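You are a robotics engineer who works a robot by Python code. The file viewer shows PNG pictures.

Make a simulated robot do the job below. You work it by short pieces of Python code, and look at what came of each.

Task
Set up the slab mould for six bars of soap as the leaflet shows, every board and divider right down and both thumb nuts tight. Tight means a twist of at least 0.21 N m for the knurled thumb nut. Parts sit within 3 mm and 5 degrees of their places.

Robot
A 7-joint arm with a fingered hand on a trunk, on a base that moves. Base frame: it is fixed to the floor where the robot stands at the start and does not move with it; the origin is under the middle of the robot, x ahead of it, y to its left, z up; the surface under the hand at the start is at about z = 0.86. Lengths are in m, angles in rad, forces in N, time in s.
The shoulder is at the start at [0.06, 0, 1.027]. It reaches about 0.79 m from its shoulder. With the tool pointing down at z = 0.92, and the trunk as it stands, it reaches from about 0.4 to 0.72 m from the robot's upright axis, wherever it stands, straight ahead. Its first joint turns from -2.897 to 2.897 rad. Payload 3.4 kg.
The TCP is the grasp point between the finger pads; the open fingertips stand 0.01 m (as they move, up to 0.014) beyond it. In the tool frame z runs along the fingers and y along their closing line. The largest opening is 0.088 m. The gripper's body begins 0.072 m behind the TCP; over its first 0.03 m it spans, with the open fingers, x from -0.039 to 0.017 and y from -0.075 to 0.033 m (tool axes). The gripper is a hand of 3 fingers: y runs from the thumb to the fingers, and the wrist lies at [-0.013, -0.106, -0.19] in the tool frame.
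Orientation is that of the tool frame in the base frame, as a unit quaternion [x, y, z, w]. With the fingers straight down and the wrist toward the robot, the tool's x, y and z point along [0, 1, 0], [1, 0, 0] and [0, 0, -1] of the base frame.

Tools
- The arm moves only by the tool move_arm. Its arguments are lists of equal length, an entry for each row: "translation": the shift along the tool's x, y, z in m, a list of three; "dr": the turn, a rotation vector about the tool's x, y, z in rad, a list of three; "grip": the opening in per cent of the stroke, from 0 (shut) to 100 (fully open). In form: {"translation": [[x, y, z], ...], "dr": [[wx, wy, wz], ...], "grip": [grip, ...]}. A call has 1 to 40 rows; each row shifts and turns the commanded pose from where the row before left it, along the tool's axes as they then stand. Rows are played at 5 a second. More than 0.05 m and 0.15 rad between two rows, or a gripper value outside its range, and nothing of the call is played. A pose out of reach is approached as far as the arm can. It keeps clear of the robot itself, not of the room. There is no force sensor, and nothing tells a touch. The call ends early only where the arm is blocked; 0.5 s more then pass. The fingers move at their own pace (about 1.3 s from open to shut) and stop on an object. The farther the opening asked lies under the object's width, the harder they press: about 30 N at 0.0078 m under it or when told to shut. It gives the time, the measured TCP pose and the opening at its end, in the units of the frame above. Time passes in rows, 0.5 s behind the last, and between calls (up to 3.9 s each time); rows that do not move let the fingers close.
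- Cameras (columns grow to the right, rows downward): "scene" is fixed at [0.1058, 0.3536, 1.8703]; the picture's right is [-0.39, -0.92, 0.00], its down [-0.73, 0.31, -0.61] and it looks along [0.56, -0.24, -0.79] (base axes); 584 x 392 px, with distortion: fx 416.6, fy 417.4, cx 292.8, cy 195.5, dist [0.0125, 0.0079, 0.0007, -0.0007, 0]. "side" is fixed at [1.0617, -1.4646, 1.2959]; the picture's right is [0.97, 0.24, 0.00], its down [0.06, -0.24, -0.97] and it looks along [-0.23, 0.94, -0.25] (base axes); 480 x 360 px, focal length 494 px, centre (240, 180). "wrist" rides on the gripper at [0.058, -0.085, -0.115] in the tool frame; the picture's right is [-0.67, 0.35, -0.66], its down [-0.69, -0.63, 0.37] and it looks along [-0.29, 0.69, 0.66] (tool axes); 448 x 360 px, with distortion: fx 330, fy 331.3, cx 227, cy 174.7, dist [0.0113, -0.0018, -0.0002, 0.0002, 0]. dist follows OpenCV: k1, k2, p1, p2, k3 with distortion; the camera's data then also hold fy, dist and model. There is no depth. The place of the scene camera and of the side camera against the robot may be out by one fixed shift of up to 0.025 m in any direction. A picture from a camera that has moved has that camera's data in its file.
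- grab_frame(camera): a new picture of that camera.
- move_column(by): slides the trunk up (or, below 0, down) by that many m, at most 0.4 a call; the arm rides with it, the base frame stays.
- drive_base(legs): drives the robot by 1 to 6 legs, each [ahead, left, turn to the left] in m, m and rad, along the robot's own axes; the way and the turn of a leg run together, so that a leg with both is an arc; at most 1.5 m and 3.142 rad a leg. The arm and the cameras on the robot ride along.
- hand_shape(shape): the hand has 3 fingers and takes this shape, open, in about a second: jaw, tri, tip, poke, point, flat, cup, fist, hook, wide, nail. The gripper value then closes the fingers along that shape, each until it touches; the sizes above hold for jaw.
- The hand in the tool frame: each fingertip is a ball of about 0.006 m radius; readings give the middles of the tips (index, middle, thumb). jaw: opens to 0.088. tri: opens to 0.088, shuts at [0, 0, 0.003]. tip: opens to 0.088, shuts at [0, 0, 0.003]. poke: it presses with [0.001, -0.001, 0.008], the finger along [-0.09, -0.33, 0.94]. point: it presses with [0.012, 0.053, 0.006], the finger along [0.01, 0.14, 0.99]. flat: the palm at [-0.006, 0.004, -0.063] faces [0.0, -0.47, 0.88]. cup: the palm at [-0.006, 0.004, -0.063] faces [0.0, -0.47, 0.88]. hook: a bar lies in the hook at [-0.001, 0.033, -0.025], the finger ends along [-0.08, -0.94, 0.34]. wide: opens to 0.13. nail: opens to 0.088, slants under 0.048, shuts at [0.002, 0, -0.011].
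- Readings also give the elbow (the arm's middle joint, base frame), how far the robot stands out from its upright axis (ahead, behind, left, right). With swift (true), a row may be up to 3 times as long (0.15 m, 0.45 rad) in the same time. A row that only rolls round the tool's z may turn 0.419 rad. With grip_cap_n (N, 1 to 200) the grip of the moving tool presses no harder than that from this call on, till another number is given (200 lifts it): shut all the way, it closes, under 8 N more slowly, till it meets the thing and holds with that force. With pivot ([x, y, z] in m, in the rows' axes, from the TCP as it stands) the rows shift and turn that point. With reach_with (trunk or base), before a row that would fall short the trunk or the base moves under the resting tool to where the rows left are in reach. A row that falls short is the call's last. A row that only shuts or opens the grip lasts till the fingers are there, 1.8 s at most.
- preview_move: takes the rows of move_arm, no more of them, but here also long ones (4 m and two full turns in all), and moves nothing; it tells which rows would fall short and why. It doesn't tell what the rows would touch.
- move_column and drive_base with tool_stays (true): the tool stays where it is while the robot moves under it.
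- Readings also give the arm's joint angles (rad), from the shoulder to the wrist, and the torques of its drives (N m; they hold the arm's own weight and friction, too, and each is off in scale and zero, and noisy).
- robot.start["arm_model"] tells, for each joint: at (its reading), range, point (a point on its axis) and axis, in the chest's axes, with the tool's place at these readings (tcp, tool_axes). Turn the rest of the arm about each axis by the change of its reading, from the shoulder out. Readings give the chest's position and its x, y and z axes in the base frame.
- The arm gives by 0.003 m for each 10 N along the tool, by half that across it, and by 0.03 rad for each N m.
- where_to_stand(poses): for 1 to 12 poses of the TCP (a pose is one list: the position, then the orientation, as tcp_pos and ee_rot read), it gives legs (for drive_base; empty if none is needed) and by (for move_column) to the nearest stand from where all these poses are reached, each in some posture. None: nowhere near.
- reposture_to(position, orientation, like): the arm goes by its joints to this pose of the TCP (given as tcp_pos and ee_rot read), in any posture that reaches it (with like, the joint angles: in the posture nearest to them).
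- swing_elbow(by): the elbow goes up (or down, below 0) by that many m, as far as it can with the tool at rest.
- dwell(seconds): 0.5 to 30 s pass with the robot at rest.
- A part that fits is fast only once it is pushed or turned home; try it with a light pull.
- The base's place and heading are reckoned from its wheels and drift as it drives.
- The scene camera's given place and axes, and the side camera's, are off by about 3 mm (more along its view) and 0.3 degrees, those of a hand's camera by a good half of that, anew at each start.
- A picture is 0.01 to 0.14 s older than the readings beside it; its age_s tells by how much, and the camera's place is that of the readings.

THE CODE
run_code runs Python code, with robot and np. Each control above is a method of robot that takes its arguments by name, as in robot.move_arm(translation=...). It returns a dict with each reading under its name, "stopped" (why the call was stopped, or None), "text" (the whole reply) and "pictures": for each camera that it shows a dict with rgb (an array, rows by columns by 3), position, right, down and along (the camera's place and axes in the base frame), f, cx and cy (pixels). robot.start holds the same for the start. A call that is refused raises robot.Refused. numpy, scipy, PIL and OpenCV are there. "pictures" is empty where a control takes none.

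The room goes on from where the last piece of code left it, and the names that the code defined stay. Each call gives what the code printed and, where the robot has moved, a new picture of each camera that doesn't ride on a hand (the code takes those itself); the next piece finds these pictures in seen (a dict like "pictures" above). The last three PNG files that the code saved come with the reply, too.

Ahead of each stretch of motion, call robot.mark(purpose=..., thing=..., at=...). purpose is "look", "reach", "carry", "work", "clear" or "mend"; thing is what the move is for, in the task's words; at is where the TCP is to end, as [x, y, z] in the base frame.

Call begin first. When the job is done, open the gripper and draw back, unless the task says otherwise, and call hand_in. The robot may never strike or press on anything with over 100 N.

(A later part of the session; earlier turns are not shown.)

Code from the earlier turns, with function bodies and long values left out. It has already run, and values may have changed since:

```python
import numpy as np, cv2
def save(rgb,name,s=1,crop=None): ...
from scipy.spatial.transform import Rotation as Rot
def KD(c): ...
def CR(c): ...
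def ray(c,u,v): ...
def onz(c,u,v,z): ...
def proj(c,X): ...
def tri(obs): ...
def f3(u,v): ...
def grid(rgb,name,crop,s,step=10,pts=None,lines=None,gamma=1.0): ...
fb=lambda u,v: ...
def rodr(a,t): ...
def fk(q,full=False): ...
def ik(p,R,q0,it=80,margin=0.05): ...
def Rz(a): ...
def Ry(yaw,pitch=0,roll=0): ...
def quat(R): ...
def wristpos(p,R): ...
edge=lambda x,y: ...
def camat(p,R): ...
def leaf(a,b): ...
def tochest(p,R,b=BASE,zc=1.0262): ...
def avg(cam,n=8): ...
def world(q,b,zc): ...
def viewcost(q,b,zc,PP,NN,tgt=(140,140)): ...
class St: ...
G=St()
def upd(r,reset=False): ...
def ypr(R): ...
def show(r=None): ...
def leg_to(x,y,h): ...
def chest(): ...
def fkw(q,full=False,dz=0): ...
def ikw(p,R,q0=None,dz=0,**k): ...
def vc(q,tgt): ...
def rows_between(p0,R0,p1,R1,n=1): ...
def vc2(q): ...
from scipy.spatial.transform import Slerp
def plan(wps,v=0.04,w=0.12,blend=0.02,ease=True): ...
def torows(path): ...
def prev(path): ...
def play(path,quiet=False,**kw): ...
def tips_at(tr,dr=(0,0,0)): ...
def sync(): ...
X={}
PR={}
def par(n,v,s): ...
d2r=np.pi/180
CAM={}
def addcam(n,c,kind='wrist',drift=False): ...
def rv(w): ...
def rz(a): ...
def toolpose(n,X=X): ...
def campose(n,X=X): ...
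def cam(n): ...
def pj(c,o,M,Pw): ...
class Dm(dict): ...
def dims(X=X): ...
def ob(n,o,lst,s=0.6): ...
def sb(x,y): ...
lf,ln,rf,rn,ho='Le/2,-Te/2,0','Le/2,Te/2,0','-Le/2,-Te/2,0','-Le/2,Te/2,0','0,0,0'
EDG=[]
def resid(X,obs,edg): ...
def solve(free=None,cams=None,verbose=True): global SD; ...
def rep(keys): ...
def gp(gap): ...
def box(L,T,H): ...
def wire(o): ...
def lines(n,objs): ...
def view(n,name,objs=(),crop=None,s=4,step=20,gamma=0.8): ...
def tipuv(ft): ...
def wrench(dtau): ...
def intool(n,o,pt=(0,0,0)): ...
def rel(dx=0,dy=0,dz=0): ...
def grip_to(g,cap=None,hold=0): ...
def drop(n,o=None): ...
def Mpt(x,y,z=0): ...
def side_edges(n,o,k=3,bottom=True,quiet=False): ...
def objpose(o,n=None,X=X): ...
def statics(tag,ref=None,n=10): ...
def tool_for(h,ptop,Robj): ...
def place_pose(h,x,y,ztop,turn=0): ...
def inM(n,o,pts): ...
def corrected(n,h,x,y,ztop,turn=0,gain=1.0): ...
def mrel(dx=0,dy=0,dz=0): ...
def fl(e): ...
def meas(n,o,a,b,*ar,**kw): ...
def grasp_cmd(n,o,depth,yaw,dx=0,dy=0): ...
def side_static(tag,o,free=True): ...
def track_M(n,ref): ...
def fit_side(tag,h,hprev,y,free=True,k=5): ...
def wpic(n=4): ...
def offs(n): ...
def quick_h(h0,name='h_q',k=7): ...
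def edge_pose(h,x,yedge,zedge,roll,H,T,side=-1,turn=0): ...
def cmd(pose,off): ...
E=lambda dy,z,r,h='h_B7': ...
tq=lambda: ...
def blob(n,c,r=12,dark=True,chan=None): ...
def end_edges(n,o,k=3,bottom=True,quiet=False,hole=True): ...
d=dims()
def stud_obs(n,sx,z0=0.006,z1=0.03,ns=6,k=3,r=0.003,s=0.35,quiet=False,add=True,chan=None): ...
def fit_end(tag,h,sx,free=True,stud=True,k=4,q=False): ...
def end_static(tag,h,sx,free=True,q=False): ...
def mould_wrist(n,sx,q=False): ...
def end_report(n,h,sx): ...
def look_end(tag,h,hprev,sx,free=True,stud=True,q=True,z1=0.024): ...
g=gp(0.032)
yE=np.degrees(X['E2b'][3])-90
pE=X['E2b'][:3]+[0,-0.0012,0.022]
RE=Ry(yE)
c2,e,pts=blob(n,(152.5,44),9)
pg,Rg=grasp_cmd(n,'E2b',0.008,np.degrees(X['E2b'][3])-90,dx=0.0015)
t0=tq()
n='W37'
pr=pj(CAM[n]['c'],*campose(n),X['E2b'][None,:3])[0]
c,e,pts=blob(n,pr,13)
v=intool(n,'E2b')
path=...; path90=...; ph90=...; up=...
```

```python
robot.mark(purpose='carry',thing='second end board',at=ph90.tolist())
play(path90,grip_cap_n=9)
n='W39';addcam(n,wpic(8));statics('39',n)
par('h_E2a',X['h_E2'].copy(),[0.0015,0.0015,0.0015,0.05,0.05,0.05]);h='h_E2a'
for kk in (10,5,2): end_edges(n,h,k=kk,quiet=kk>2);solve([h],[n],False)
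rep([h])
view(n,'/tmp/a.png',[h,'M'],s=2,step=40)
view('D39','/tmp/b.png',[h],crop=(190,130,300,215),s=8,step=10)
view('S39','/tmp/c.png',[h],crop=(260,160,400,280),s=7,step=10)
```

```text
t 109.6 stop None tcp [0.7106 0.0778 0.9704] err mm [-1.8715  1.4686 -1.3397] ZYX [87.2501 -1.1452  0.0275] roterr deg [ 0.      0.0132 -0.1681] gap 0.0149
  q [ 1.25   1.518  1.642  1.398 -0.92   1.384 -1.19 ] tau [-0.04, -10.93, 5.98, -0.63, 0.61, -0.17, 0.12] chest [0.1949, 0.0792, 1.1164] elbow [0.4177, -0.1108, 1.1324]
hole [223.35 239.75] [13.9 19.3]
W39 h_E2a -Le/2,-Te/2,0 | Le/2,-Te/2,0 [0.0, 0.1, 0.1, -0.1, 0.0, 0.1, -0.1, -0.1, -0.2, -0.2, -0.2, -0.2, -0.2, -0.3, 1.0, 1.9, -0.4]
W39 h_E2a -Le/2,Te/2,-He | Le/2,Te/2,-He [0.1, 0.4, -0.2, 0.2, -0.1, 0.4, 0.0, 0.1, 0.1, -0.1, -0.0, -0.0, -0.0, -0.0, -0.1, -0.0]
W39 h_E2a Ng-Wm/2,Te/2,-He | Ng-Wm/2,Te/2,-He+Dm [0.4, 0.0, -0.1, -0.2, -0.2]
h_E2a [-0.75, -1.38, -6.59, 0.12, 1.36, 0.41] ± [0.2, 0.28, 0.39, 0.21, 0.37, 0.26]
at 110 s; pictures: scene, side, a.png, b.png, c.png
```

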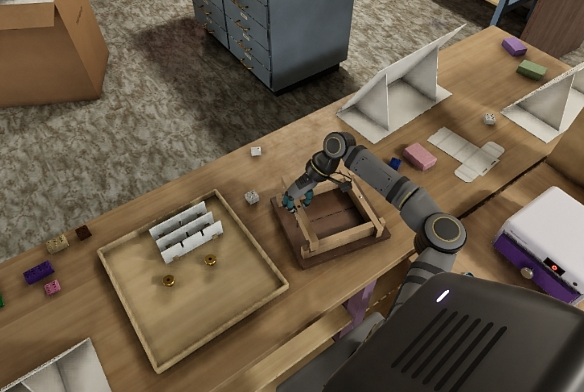

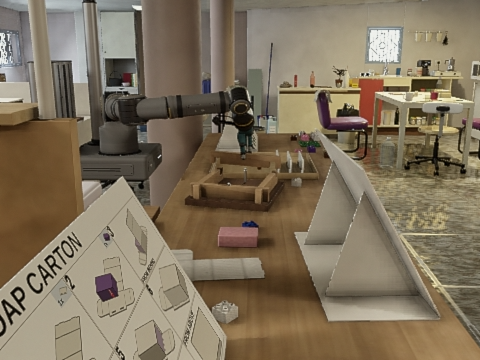

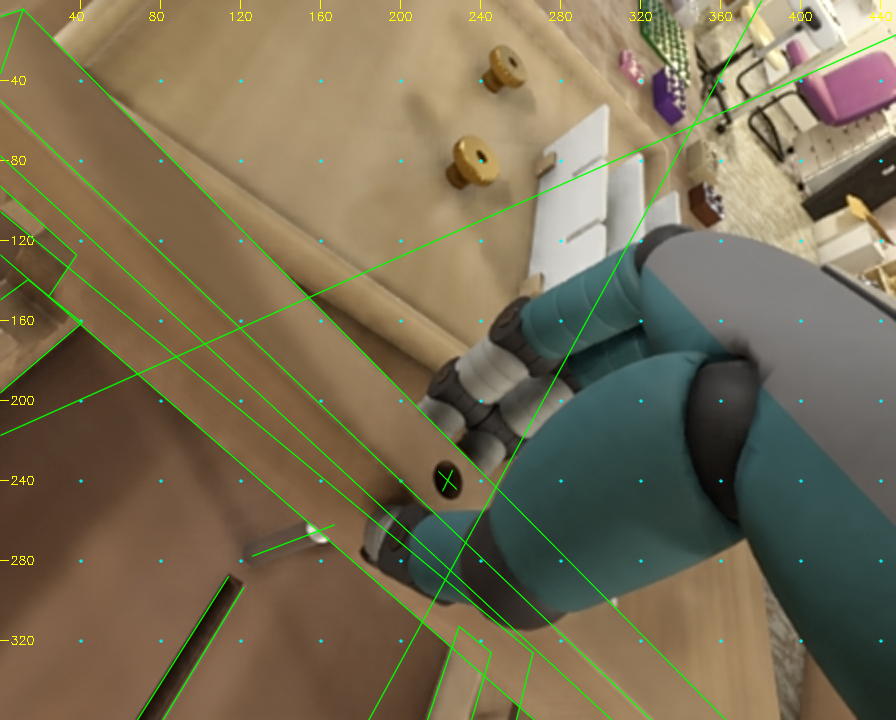

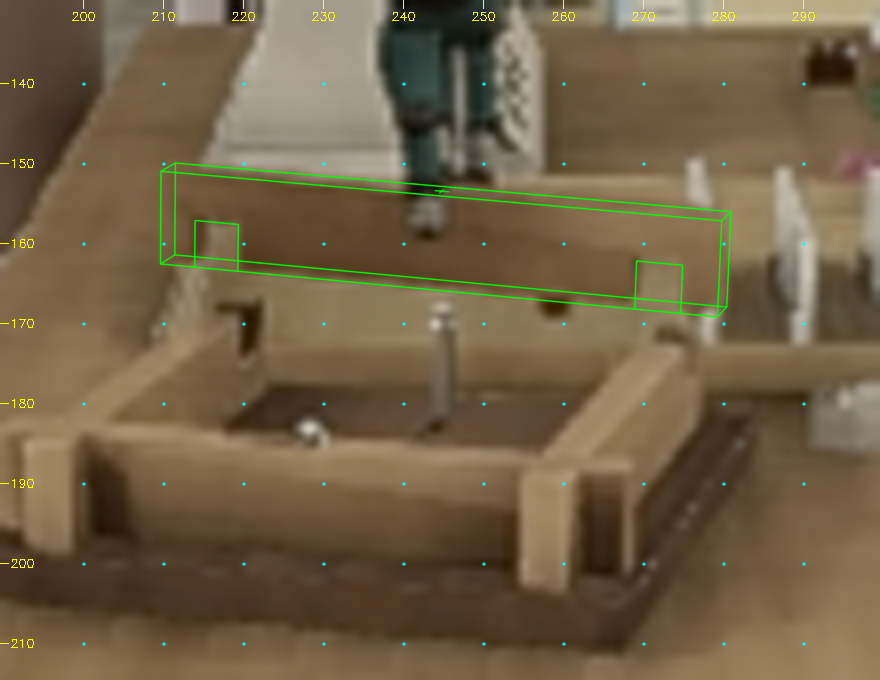

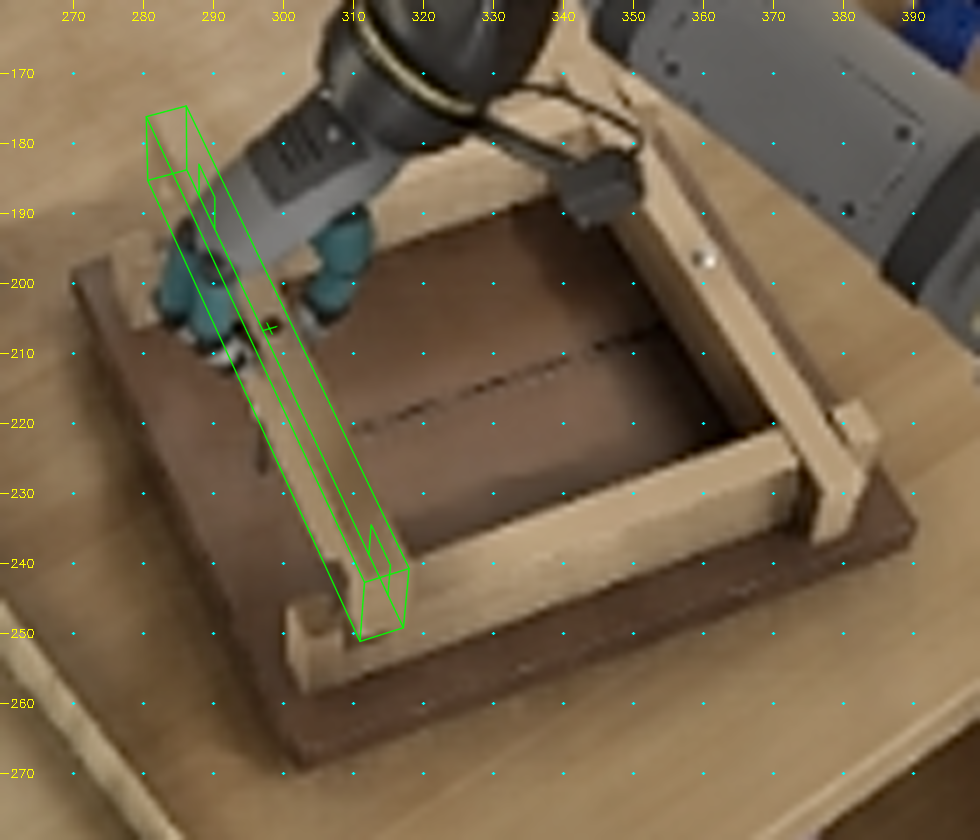

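```python
_es=end_static
def end_static(tag,h,sx,free=True,q=False):
    if sx<0: return _es(tag,h,sx,free,q)
    D='D'+tag;S='S'+tag;drop(D,h);drop(S,h)
    if free:
        meas(D,h,'-Le/2,Te/2,-He','Le/2,Te/2,-He',0.36,0.8,k=1.5,ns=10,s=0.4,quiet=q)
        meas(D,h,'Ng-Wm/2,Te/2,-He','Ng-Wm/2,Te/2,-He+Dm',0.3,0.7,k=1.2,ns=2,s=0.5,quiet=q)
        meas(S,h,'-Le/2,-Te/2,-He','Le/2,-Te/2,-He',0.62,0.8,k=1.5,ns=5,s=0.4,quiet=q)
    meas(S,h,'-Le/2,Te/2,0','Le/2,Te/2,0',0.62,0.88,k=1.5,ns=7,s=0.4,quiet=q)
def mould_wrist(n,sx,q=False):
    t0,t1=(0.02,0.25) if sx<0 else (0.75,0.98)
    meas(n,'M','-Lsl/2,Wsl/2,0','Lsl/2,Wsl/2,0',t0,t1,k=3,ns=6,quiet=q);meas(n,'M','-Lsl/2,-Wsl/2,0','Lsl/2,-Wsl/2,0',t0,t1,k=3,ns=6,quiet=q)
    meas(n,'M',f'{sx}*Lsl/2,-Wsl/2,0',f'{sx}*Lsl/2,Wsl/2,0',0.3,0.7,k=3,ns=3,quiet=q)
PR['p_'+n]=(np.zeros(6),np.array([0.002]*3+[0.15*d2r]*3))
for it in range(2):
    drop(n,'M');stud_obs(n,1,z1=0.028,chan=[1,0,-1]);mould_wrist(n,1,q=it==0);end_static('39',h,1,q=it==0);solve([h,'p_'+n],[n,'S39','D39'])
rep([h,'p_'+n]);end_report(n,h,1)
view(n,'/tmp/a.png',[h,'M'],crop=(80,220,240,360),s=6,step=20)
```

```text
stud W39 off px [-1.04 -0.91 -0.88 -1.01 -1.02 -0.8 ] dia [7.9 8.2 8.  7.8 7.7 7.9]
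rms 0.56 n 86 it 3
stud W39 off px [-0.02  0.14  0.14  0.    0.01  0.27] dia [7.9 8.2 8.1 7.9 7.7 7.9]
W39 M -Lsl/2,Wsl/2,0 | Lsl/2,Wsl/2,0 [-0.1, -0.1, -0.1, -0.1, -0.1]
W39 M -Lsl/2,-Wsl/2,0 | Lsl/2,-Wsl/2,0 [-0.1, -0.1, -0.1, -0.1, -0.2]
W39 M 1*Lsl/2,-Wsl/2,0 | 1*Lsl/2,Wsl/2,0 [0.6, 0.6, 0.4]
D39 h_E2a -Le/2,Te/2,-He | Le/2,Te/2,-He [-0.1, 0.2, 0.2, 0.0, 0.2, 0.3, 0.0, -0.1, 0.2, 0.1]
D39 h_E2a Ng-Wm/2,Te/2,-He | Ng-Wm/2,Te/2,-He+Dm [0.3, 0.3]
S39 h_E2a -Le/2,-Te/2,-He | Le/2,-Te/2,-He [0.4, 0.3, 0.1, 0.3, 0.3]
S39 h_E2a -Le/2,Te/2,0 | Le/2,Te/2,0 [-0.1, -0.0, 0.0, -0.4, -0.0, 0.2]
rms 0.56 n 86 it 0
h_E2a [-0.66, -1.5, -6.76, 0.04, 1.18, 0.53] ± [0.18, 0.25, 0.35, 0.2, 0.33, 0.22]
p_W39 [-0.01, -0.84, 1.01, -0.1, -0.02, 0.0] ± [0.26, 0.23, 0.42, 0.13, 0.14, 0.13]
hole bottom, hole top, far notch, near notch
 [[ -1.26   1.94  57.53]
 [ -1.92   1.19  96.8 ]
 [  2.08  95.45  59.38]
 [ -4.6  -91.57  55.69]]
(array([-0.0012,  0.0007, -0.    ]), array([-0.003 , -0.0012, -0.0018]))
at 110 s; pictures: a.png
```

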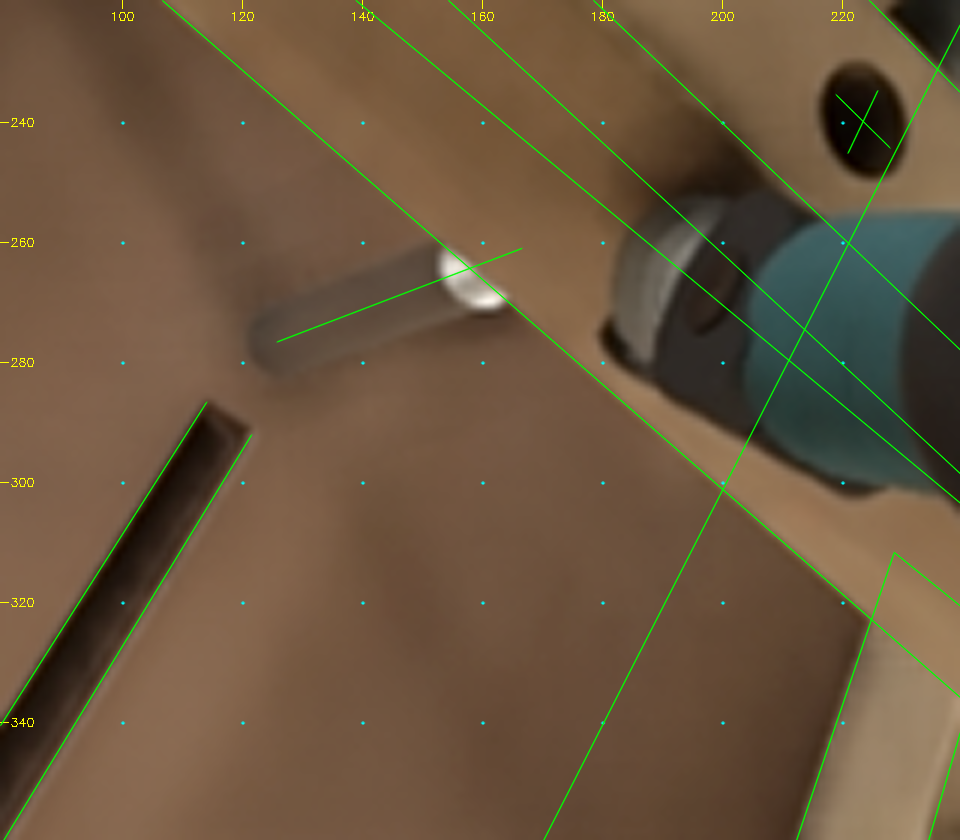

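```python
_so=stud_obs
def stud_obs(n,sx,*a,**k):
    if sx>0 and CAM[n]['kind']=='wrist': k.setdefault('chan',[1,0,-1])
    return _so(n,sx,*a,**k)
pc_,Rc_=corrected('W39','h_E2a',d.Ns,0,d.Hst+0.002+d.He,turn=90);print((pc_-G.pc)*1000,ypr(Rc_))
robot.mark(purpose='carry',thing='second end board',at=pc_.tolist())
play(plan([(pc_,Rc_)],v=0.006,w=0.04),grip_cap_n=9)
look_end('40','h_E2b','h_E2a',1)
view('W40','/tmp/a.png',['h_E2b','M'],crop=(0,100,300,360),s=3,step=20)
```

```text
[ 1.3017  1.7648 -7.9318] [89.4867 -0.1992 -1.1034]
t 110.9 stop None tcp [0.7128 0.0787 0.9619] err mm [-0.9732  0.6038 -1.9079] ZYX [89.3138 -0.1221 -1.2597] roterr deg [-0.0787 -0.1555 -0.1733] gap 0.0148
  q [ 1.237  1.522  1.628  1.398 -0.937  1.374 -1.223] tau [-0.22, -9.94, 5.82, -0.68, 0.63, -0.22, 0.08] chest [0.1949, 0.0792, 1.1164] elbow [0.4216, -0.1078, 1.1294]
stud W40 off px [-0.13 -0.18 -0.21  0.43  0.77  0.22] dia [8.1 8.  7.9 8.5 8.7 8. ]
rms 0.76 n 85 it 1
h_E2b [-0.7, -1.45, -6.7, 0.0, 1.33, 0.37] ± [0.18, 0.25, 0.34, 0.2, 0.32, 0.22]
p_W40 [-0.34, -0.16, 1.05, -0.09, -0.03, 0.01] ± [0.25, 0.23, 0.42, 0.14, 0.14, 0.13]
hole bottom, hole top, far notch, near notch
 [[  0.34  -0.76  49.51]
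 [  0.34  -0.76  88.79]
 [  0.25  92.83  49.52]
 [  0.44 -94.35  49.49]]
(array([-0.0005,  0.001 , -0.0001]), array([-0.0033, -0.0039, -0.0036]))
at 111 s; pictures: scene, side, a.png
```

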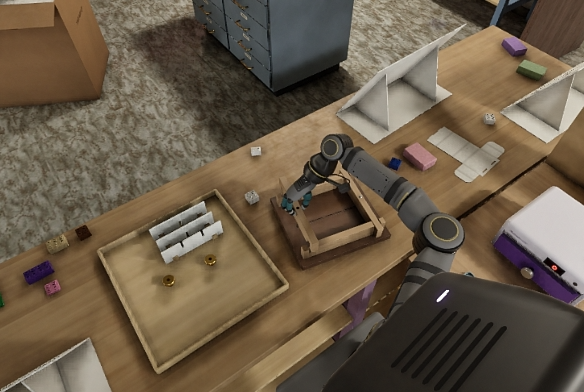

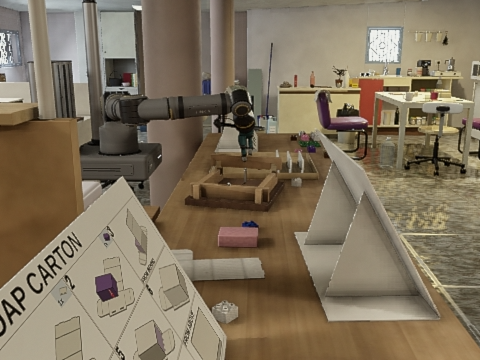

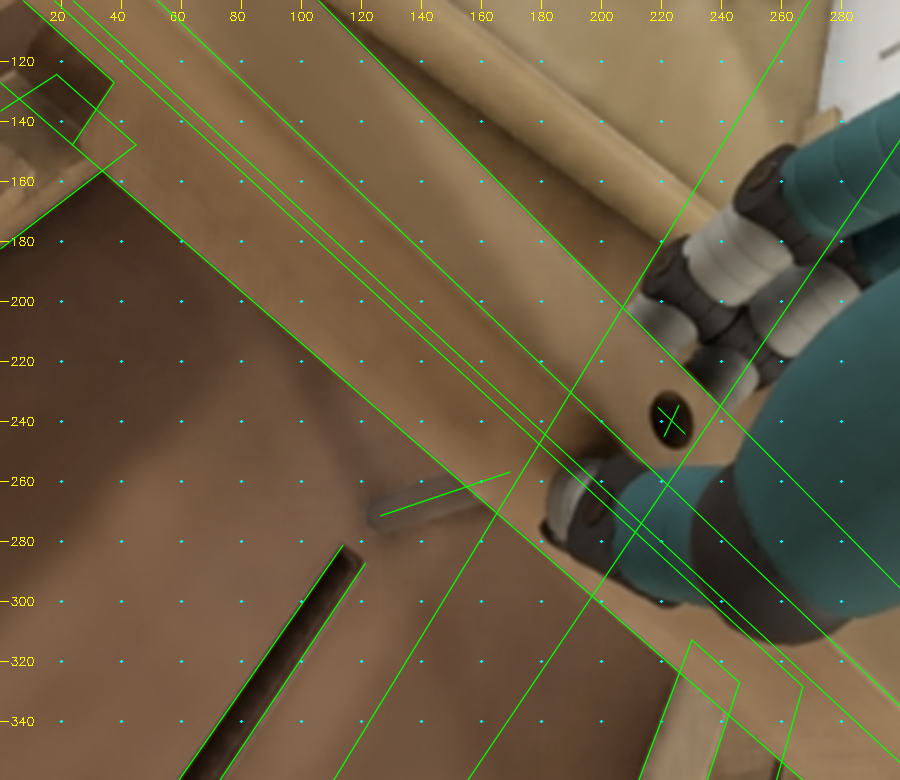

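```python
t0=tq()
pa=mrel(-0.3,0.6,-1);pc_=mrel(-0.3,0.6,-11)
robot.mark(purpose='carry',thing='second end board',at=pc_.tolist())
play([(pa,G.Rc,0)]+[(pa+(pc_-pa)*s,G.Rc,0) for s in (0.25,0.6,1)],grip_cap_n=9)
print(wrench(tq()-t0))
look_end('41','h_E2c','h_E2b',1,z1=0.016)
view('W41','/tmp/a.png',['h_E2c','M'],crop=(0,100,300,360),s=3,step=20)
view('D41','/tmp/b.png',['h_E2c'],crop=(190,130,300,215),s=8,step=10)
```

```text
t 112.1 stop None tcp [0.713  0.0789 0.9527] err mm [-0.1673  1.0917 -0.1079] ZYX [89.3138 -0.1221 -1.2597] roterr deg [-0.0787 -0.1555 -0.1733] gap 0.0137
  q [ 1.239  1.536  1.611  1.403 -0.944  1.358 -1.232] tau [0.1, -10.22, 5.82, -0.8, 0.57, -0.3, 0.06] chest [0.195, 0.0792, 1.1163] elbow [0.4201, -0.1101, 1.127]
[ 0.6361  0.3838 -0.2277  0.0781  0.1786  0.1333]
stud W41 off px [ 0.01  0.07  0.27  0.22 -0.01 -0.08] dia [8.  8.  8.1 8.1 7.9 7.7]
rms 0.38 n 85 it 0
h_E2c [-1.65, -1.25, -8.71, 1.01, 2.71, 2.07] ± [0.17, 0.24, 0.32, 0.2, 0.3, 0.23]
p_W41 [-0.21, -0.43, 0.37, -0.07, 0.01, -0.0] ± [0.24, 0.22, 0.4, 0.14, 0.14, 0.13]
hole bottom, hole top, far notch, near notch
 [[  0.06  -0.55  40.84]
 [  0.69  -1.54  80.11]
 [  2.82  92.97  43.16]
 [ -2.7  -94.07  38.53]]
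(array([0.    , 0.0014, 0.0002]), array([-0.0025, -0.003 , -0.004 ]))
at 112 s; pictures: scene, side, a.png, b.png
```

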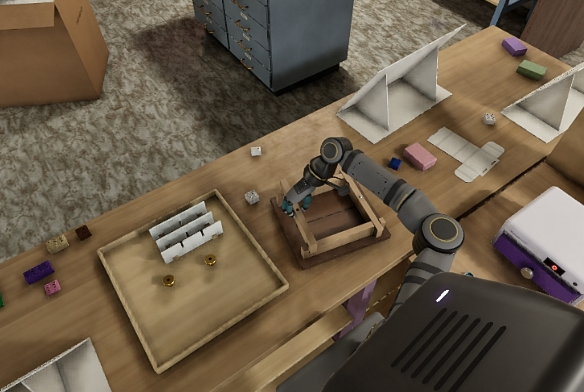

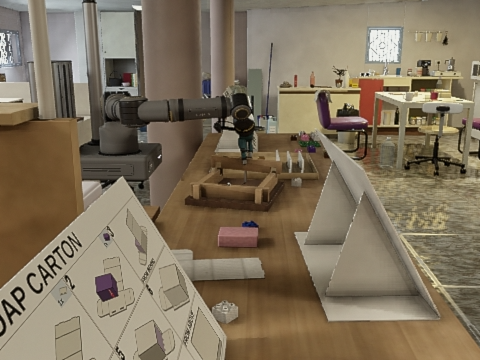

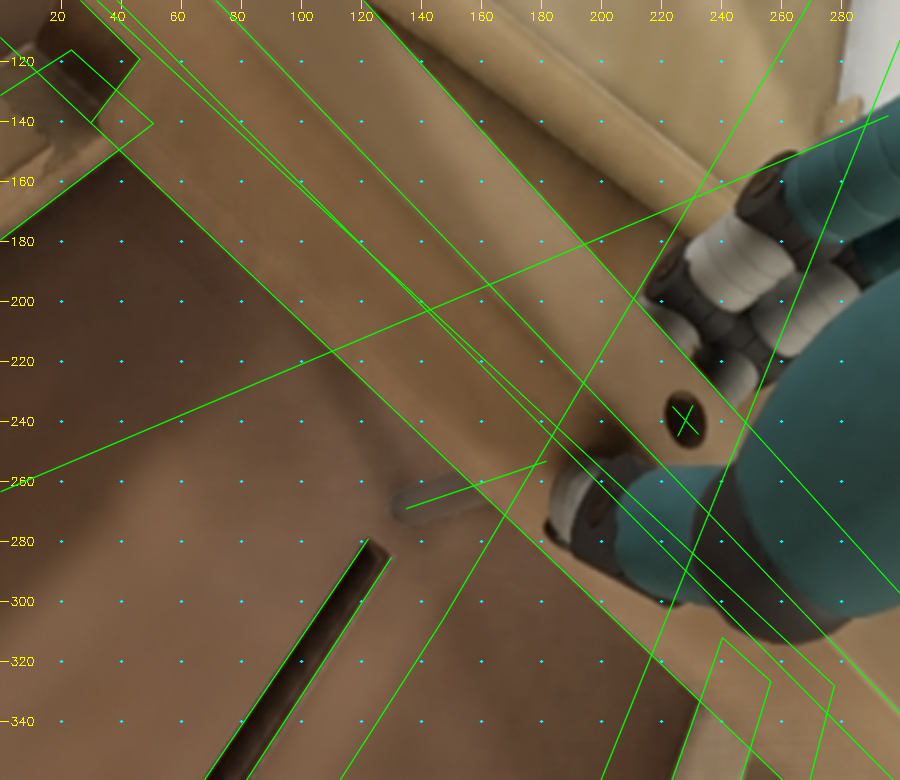

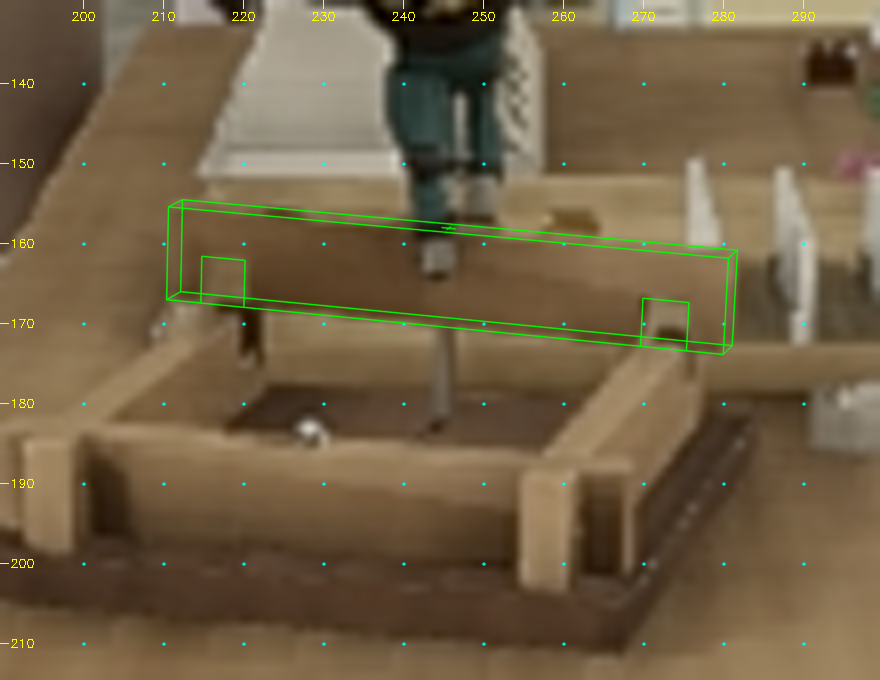

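```python
t0=tq()
pc_,Rc_=corrected('W41','h_E2c',d.Ns,0,0.025+d.He,turn=90,gain=0.9);print((pc_-G.pc)*1000,ypr(Rc_))
pm=G.pc+(pc_-G.pc)*[1,1,0.35]
robot.mark(purpose='carry',thing='second end board',at=pc_.tolist())
play(plan([(pm,Rc_),(pc_,Rc_)],v=0.005,w=0.04,blend=0.002),grip_cap_n=9)
print(wrench(tq()-t0))
look_end('42','h_E2d','h_E2c',1,stud=False)
view('W42','/tmp/a.png',['h_E2d','M'],crop=(0,100,300,360),s=3,step=20)
view('D42','/tmp/b.png',['h_E2d'],crop=(190,130,300,215),s=8,step=10)
```

```text
[ -1.3702  -0.5584 -15.8405] [91.0114 -1.0049 -2.4113]
t 113.6 stop None tcp [0.7124 0.0777 0.9374] err mm [0.6029 0.45   0.4325] ZYX [90.7149 -1.3607 -2.3   ] roterr deg [ 0.3541  0.1166 -0.2942] gap 0.0136
  q [ 1.253  1.567  1.606  1.408 -0.948  1.347 -1.283] tau [0.16, -10.32, 5.68, -0.75, 0.49, -0.11, 0.09] chest [0.1974, 0.0805, 1.1113] elbow [0.4148, -0.1144, 1.1124]
[ 0.3827  0.1741 -0.1413  0.1256 -0.0673 -0.0254]
rms 0.45 n 78 it 1
h_E2d [-0.27, -2.7, -10.64, -0.08, 1.81, 2.26] ± [0.21, 0.29, 0.38, 0.21, 0.33, 0.24]
p_W42 [1.21, 0.53, -1.32, -0.09, -0.0, -0.11] ± [0.25, 0.25, 0.42, 0.14, 0.15, 0.14]
hole bottom, hole top, far notch, near notch
 [[ -0.34  -0.47  25.4 ]
 [ -1.31  -0.19  64.66]
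 [  0.37  93.11  24.75]
 [ -1.06 -94.06  26.04]]
(array([ 0.0015,  0.0016, -0.0013]), array([ 0.0048,  0.0028, -0.0057]))
at 114 s; pictures: scene, side, a.png, b.png
```

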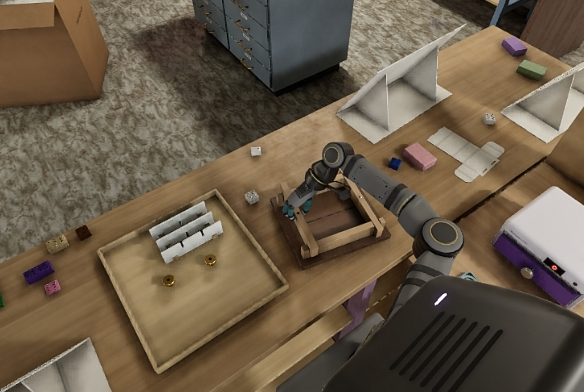

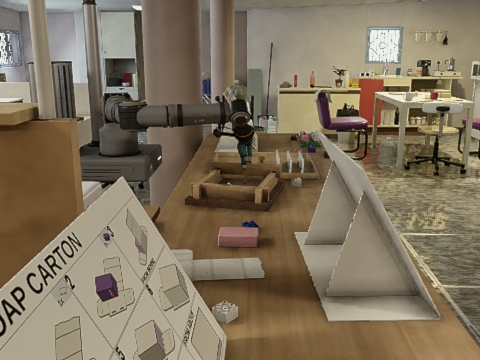

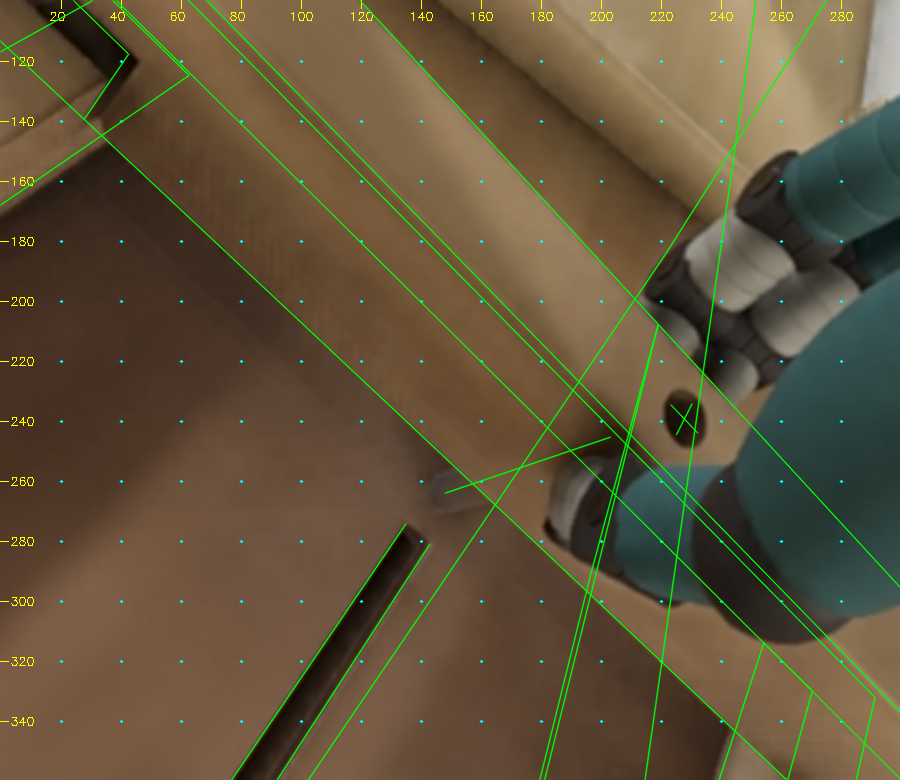

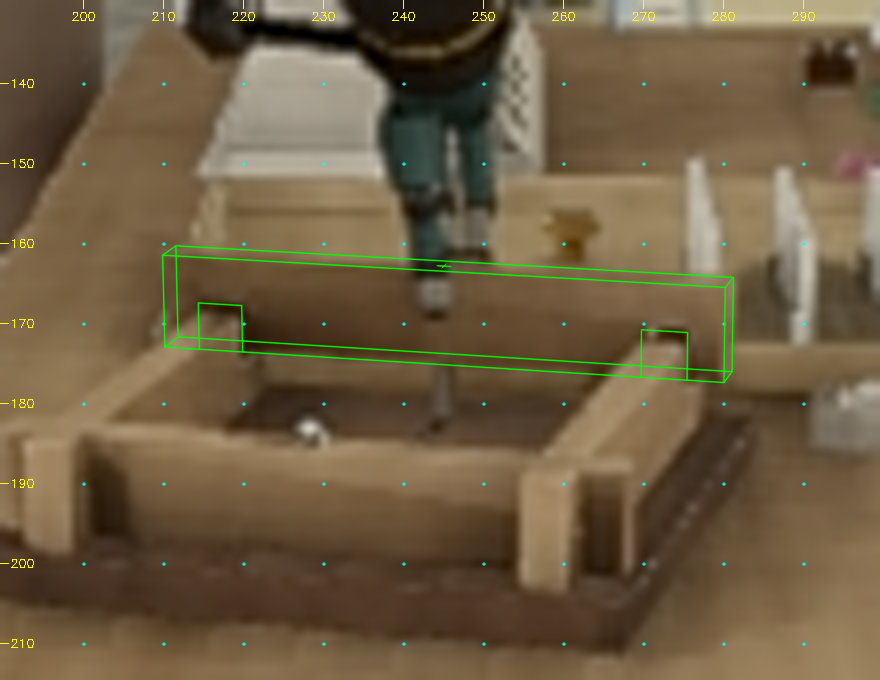

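```python
t0=tq();hp=lambda n:blob(n,(227.5,239),13)[0]
c0=hp('W42')
pc_=mrel(0,0,-13)
robot.mark(purpose='carry',thing='second end board',at=mrel(0,0,-26).tolist())
play(plan([(pc_,G.Rc)],v=0.006),grip_cap_n=9)
w=wrench(tq()-t0);addcam('W43',wpic(3));c1=hp('W43');print(w,c0,c1)
if np.linalg.norm(c1-c0)<3 and w[2]<4:
    pc_=mrel(0,0,-15.5);t0=tq()
    robot.mark(purpose='work',thing='second end board',at=pc_.tolist())
    play(plan([(pc_,G.Rc)],v=0.005),grip_cap_n=9);print(wrench(tq()-t0))
addcam('W44',wpic(8));statics('44','W44')
par('E2m',np.r_[Mpt(d.Ns,0,d.He),X['M'][3]+np.pi/2],[0.002,0.002,0.002,0.02])
view('W44','/tmp/a.png',['E2m'],s=2,step=40)
view('D44','/tmp/b.png',['E2m'],crop=(180,140,300,215),s=8,step=10)
view('S44','/tmp/c.png',['E2m'],crop=(260,160,400,280),s=7,step=10)
```

```text
t 114.9 stop None tcp [0.7107 0.0779 0.9271] err mm [-1.0971  0.65    3.1325] ZYX [90.8332 -1.472  -2.4168] roterr deg [ 0.4672  0.002  -0.1783] gap 0.0136
  q [ 1.257  1.58   1.587  1.415 -0.956  1.328 -1.297] tau [0.86, -7.97, 2.05, -0.69, -0.52, 0.35, 0.04] chest [0.1969, 0.0806, 1.1114] elbow [0.4168, -0.1152, 1.1095]
[ 3.1096  0.8965  9.2693 -0.1487  0.4676  0.2414] [227.7139 239.175 ] [232.75   237.0662]
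at 115 s; pictures: scene, side, a.png, b.png, c.png
```

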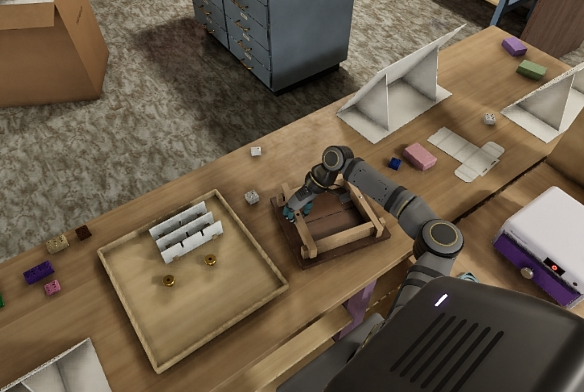

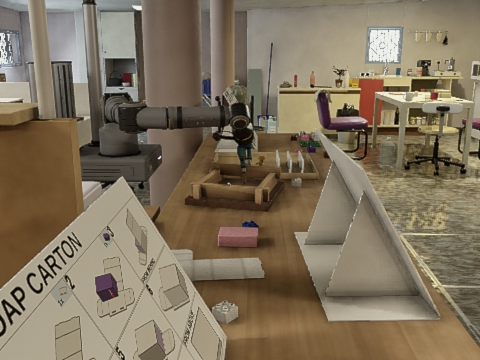

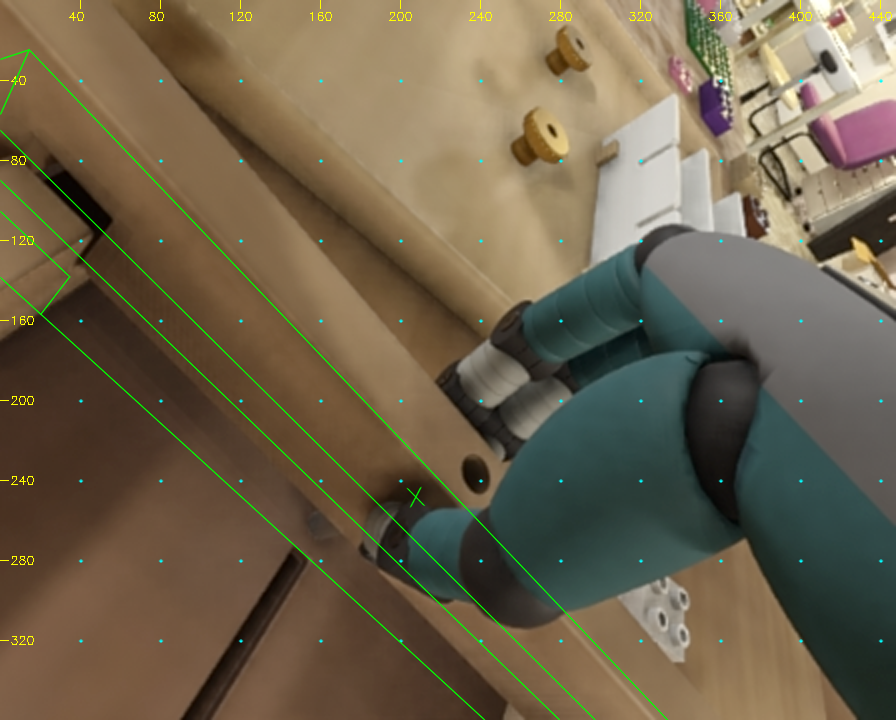

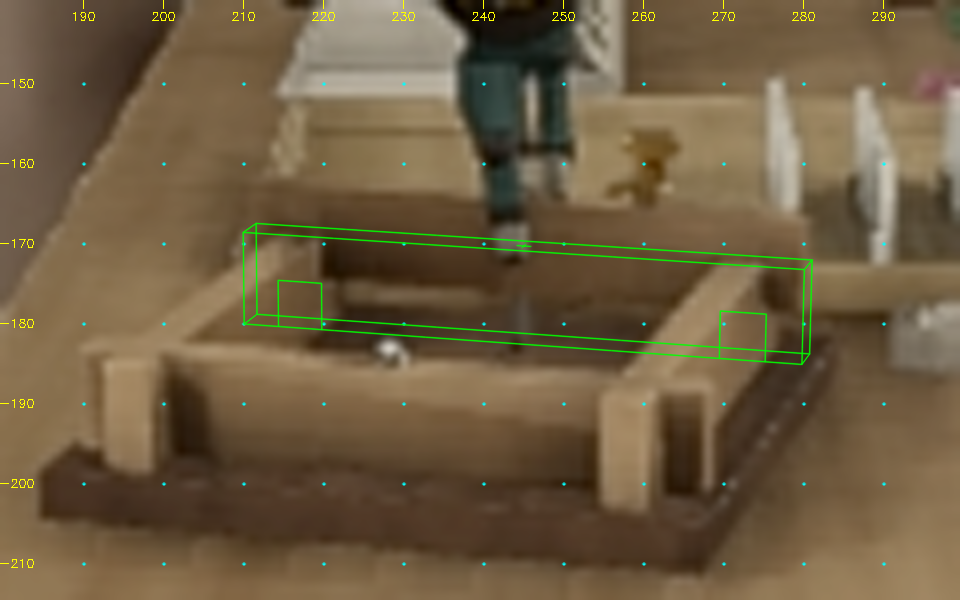

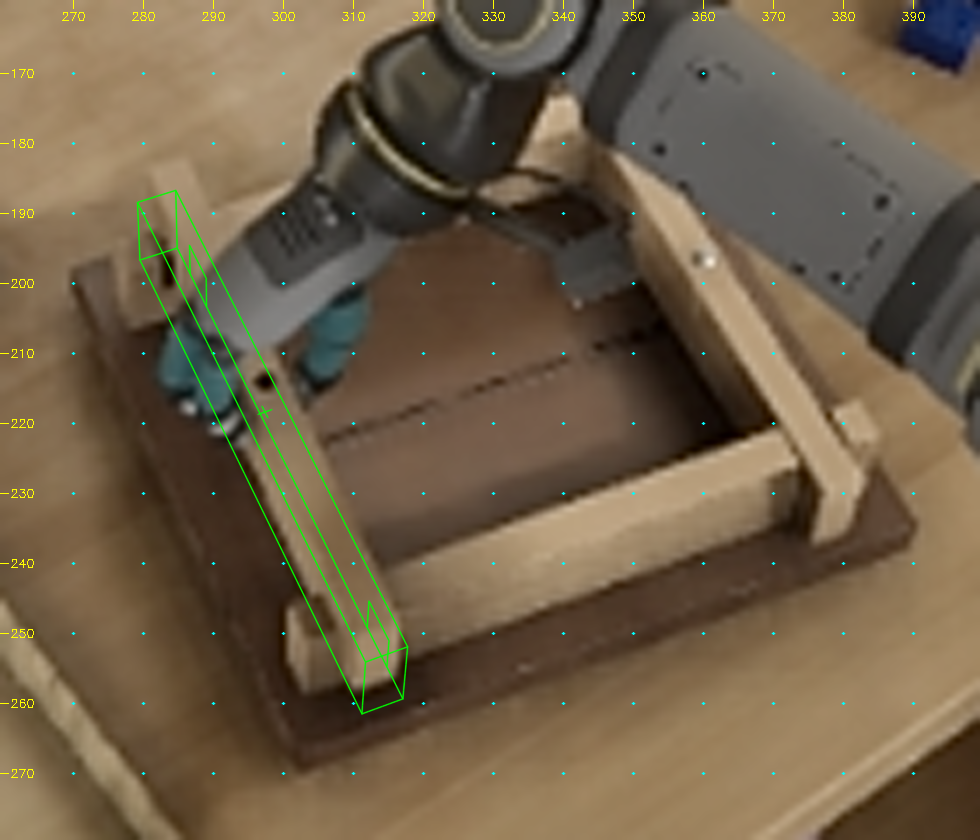

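```python
n='W44';h='h_E2e';par(h,X['h_E2c']+[0,0,-0.002,0,0,0],[0.0015,0.0015,0.002,0.05,0.05,0.05]);PR['p_'+n]=(np.zeros(6),np.array([0.002]*3+[0.15*d2r]*3))
for kk in (10,5,2):
    end_edges(n,h,k=kk,quiet=kk>2);solve([h],[n],False)
for it in range(2):
    drop(n,'M');mould_wrist(n,1,q=it==0);drop('S44',h);drop('D44',h)
    meas('D44',h,'-Le/2,-Te/2,0','Le/2,-Te/2,0',0.05,0.38,k=1.5,ns=8,s=0.4,quiet=it==0)
    meas('S44',h,'-Le/2,Te/2,0','Le/2,Te/2,0',0.62,0.85,k=1.5,ns=7,s=0.4,quiet=it==0)
    ob('S44',h,[(ho,blob('S44',(297.3,214),3)[0])],0.3)
    solve([h,'p_'+n],[n,'S44','D44'])
rep([h,'p_'+n]);end_report(n,h,1)
view(n,'/tmp/a.png',[h],crop=(0,40,130,170),s=8,step=10,gamma=0.6)
view('D44','/tmp/b.png',[],crop=(200,155,290,195),s=11,step=10)
view('S44','/tmp/c.png',[],crop=(270,175,330,270),s=10,step=10)
```

```text
hole [237.38 236.94] [13.1 19. ]
W44 h_E2e -Le/2,-Te/2,0 | Le/2,-Te/2,0 [-0.0, 0.0, -0.0, -0.0, -0.0, -0.2, -0.2, -0.2, -0.2, -0.1, -0.1, -0.2, -0.3, -0.2, -0.2]
W44 h_E2e -Le/2,Te/2,-He | Le/2,Te/2,-He [-0.2, -0.4, -0.3, -0.3, -0.0, 0.0, -0.2, 0.4, 0.4, 0.1, 0.3, 0.2, 0.3, 0.3, 1.6]
W44 h_E2e Ng-Wm/2,Te/2,-He | Ng-Wm/2,Te/2,-He+Dm [-0.9, -1.0, -1.1, 2.0, 1.9]
rms 1.06 n 71 it 4
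W44 M -Lsl/2,Wsl/2,0 | Lsl/2,Wsl/2,0 [0.1, 0.1, 0.0, 0.0, -0.1]
W44 M -Lsl/2,-Wsl/2,0 | Lsl/2,-Wsl/2,0 [0.0, -0.0, -0.0, -0.1, -0.1]
W44 M 1*Lsl/2,-Wsl/2,0 | 1*Lsl/2,Wsl/2,0 [0.0, 0.1, 0.2]
D44 h_E2e -Le/2,-Te/2,0 | Le/2,-Te/2,0 [0.5, -0.0, 0.1, 0.1, 1.0, -0.4, -1.0, -1.0]
S44 h_E2e -Le/2,Te/2,0 | Le/2,Te/2,0 [-0.1, -0.1, 0.0, 0.1, -0.0, 0.2, -0.0]
rms 1.04 n 73 it 3
h_E2e [-1.63, -1.63, -14.92, 1.16, 2.55, 3.74] ± [0.19, 0.27, 0.33, 0.23, 0.27, 0.21]
p_W44 [1.04, 0.04, -0.94, -0.0, -0.02, -0.02] ± [0.27, 0.27, 0.54, 0.15, 0.14, 0.14]
hole bottom, hole top, far notch, near notch
 [[ -0.11   0.04  19.59]
 [ -0.32  -0.05  58.87]
 [  2.88  93.58  19.82]
 [ -3.09 -93.5   19.35]]
(array([0.0003, 0.0017, 0.0016]), array([ 0.0067, -0.0007, -0.0039]))
at 115 s; pictures: a.png, b.png, c.png
```

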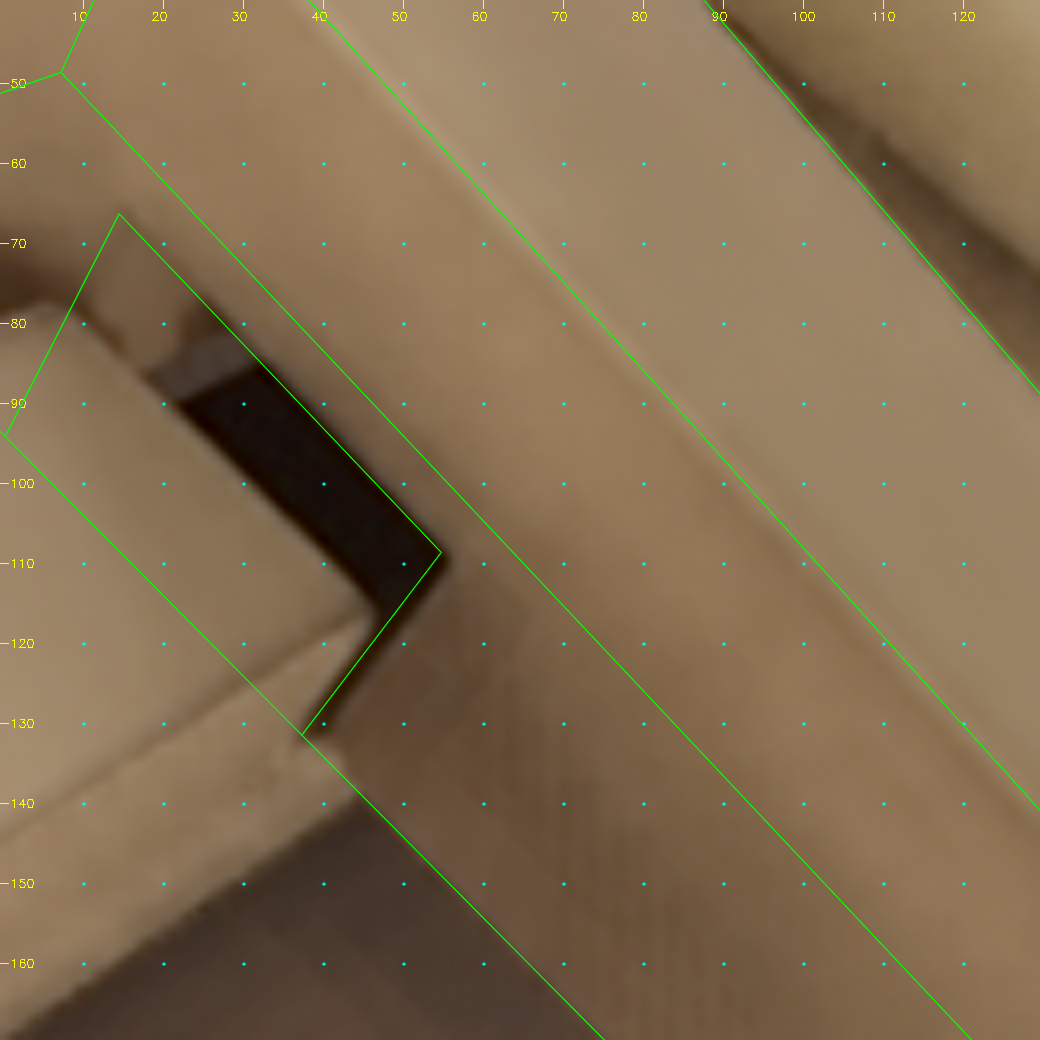

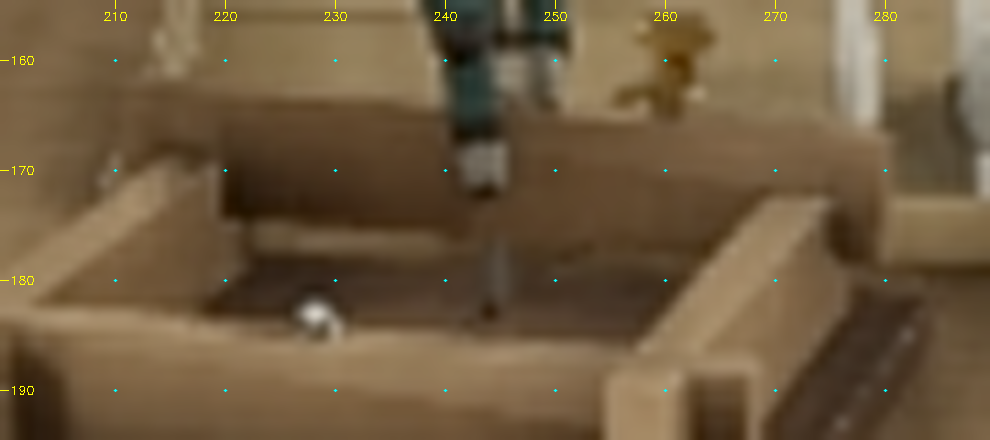

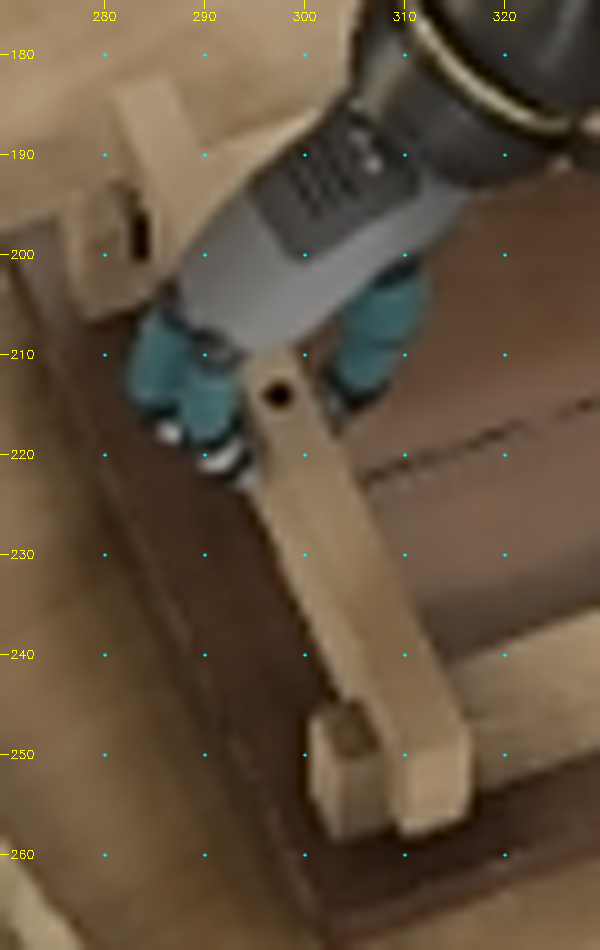

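```python
t0=tq()
pa=mrel(0,0,3.2);ax=Mpt(d.Ns,0,0);Z=Rz(1.9)
pb=ax+Z@(pa-ax);Rb=Z@G.Rc
robot.mark(purpose='mend',thing='second end board',at=pb.tolist())
play([(pa,G.Rc,0),(pb,Rb,0)],grip_cap_n=9)
print(wrench(tq()-t0))
def look_e2(tag,h,hprev,hole=True):
    n='W'+tag;addcam(n,wpic(8));statics(tag,n);S='S'+tag
    par(h,X[hprev].copy(),[0.0015,0.0015,0.002,0.05,0.05,0.05]);PR['p_'+n]=(np.zeros(6),np.array([0.002]*3+[0.15*d2r]*3))
    for kk in (10,5,2):
        end_edges(n,h,k=kk,quiet=True,hole=hole);EDG.pop();solve([h],[n],False)
    for it in range(2):
        drop(n,'M');mould_wrist(n,1,q=True);drop(S,h)
        meas(S,h,'-Le/2,Te/2,0','Le/2,Te/2,0',0.62,0.85,k=1.5,ns=7,s=0.4,quiet=it==0)
        meas(S,h,'-Le/2,Te/2,0','Le/2,Te/2,0',0.03,0.12,k=1.5,ns=3,s=0.4,quiet=it==0)
        if hole: ob(S,h,[(ho,blob(S,pj(CAM[S]['c'],*campose(S),objpose(h,n)[0][None])[0],3)[0])],0.3)
        solve([h,'p_'+n],[n,S],it==1)
    rep([h,'p_'+n]);end_report(n,h,1)
look_e2('45','h_E2f','h_E2e')
view('W45','/tmp/a.png',['h_E2f'],s=2,step=40)
```

```text
t 115.7 stop None tcp [0.7109 0.0785 0.928 ] err mm [-0.8984  1.2917  0.8325] ZYX [92.8951 -1.3147 -2.4417] roterr deg [ 0.311  -0.0147 -0.0169] gap 0.0137
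  q [ 1.239  1.578  1.588  1.389 -0.946  1.358 -1.332] tau [0.25, -10.56, 5.68, -1.36, 0.29, -0.05, 0.04] chest [0.1974, 0.0807, 1.1112] elbow [0.4194, -0.1109, 1.1102]
[-6.6237  0.2806 -9.3738  0.098  -1.0441 -0.6375]
S45 h_E2f -Le/2,Te/2,0 | Le/2,Te/2,0 [-0.1, 0.1, 0.3, 0.1, -0.1, -0.1, 0.0]
S45 h_E2f -Le/2,Te/2,0 | Le/2,Te/2,0 [-0.1, 0.0, -0.1]
rms 0.22 n 63 it 1
h_E2f [-1.36, -1.11, -14.01, 1.67, 2.31, 5.88] ± [0.39, 0.54, 0.64, 0.42, 0.25, 0.19]
p_W45 [0.72, -0.49, -0.58, -0.01, 0.01, -0.04] ± [0.41, 0.49, 0.95, 0.15, 0.15, 0.13]
hole bottom, hole top, far notch, near notch
 [[ -0.74  -0.01  20.26]
 [ -0.66   0.02  59.53]
 [  2.42  93.53  20.18]
 [ -3.9  -93.54  20.33]]
(array([ 0.0004,  0.0008, -0.    ]), array([ 0.0073,  0.0002, -0.0014]))
at 116 s; pictures: scene, side, a.png
```

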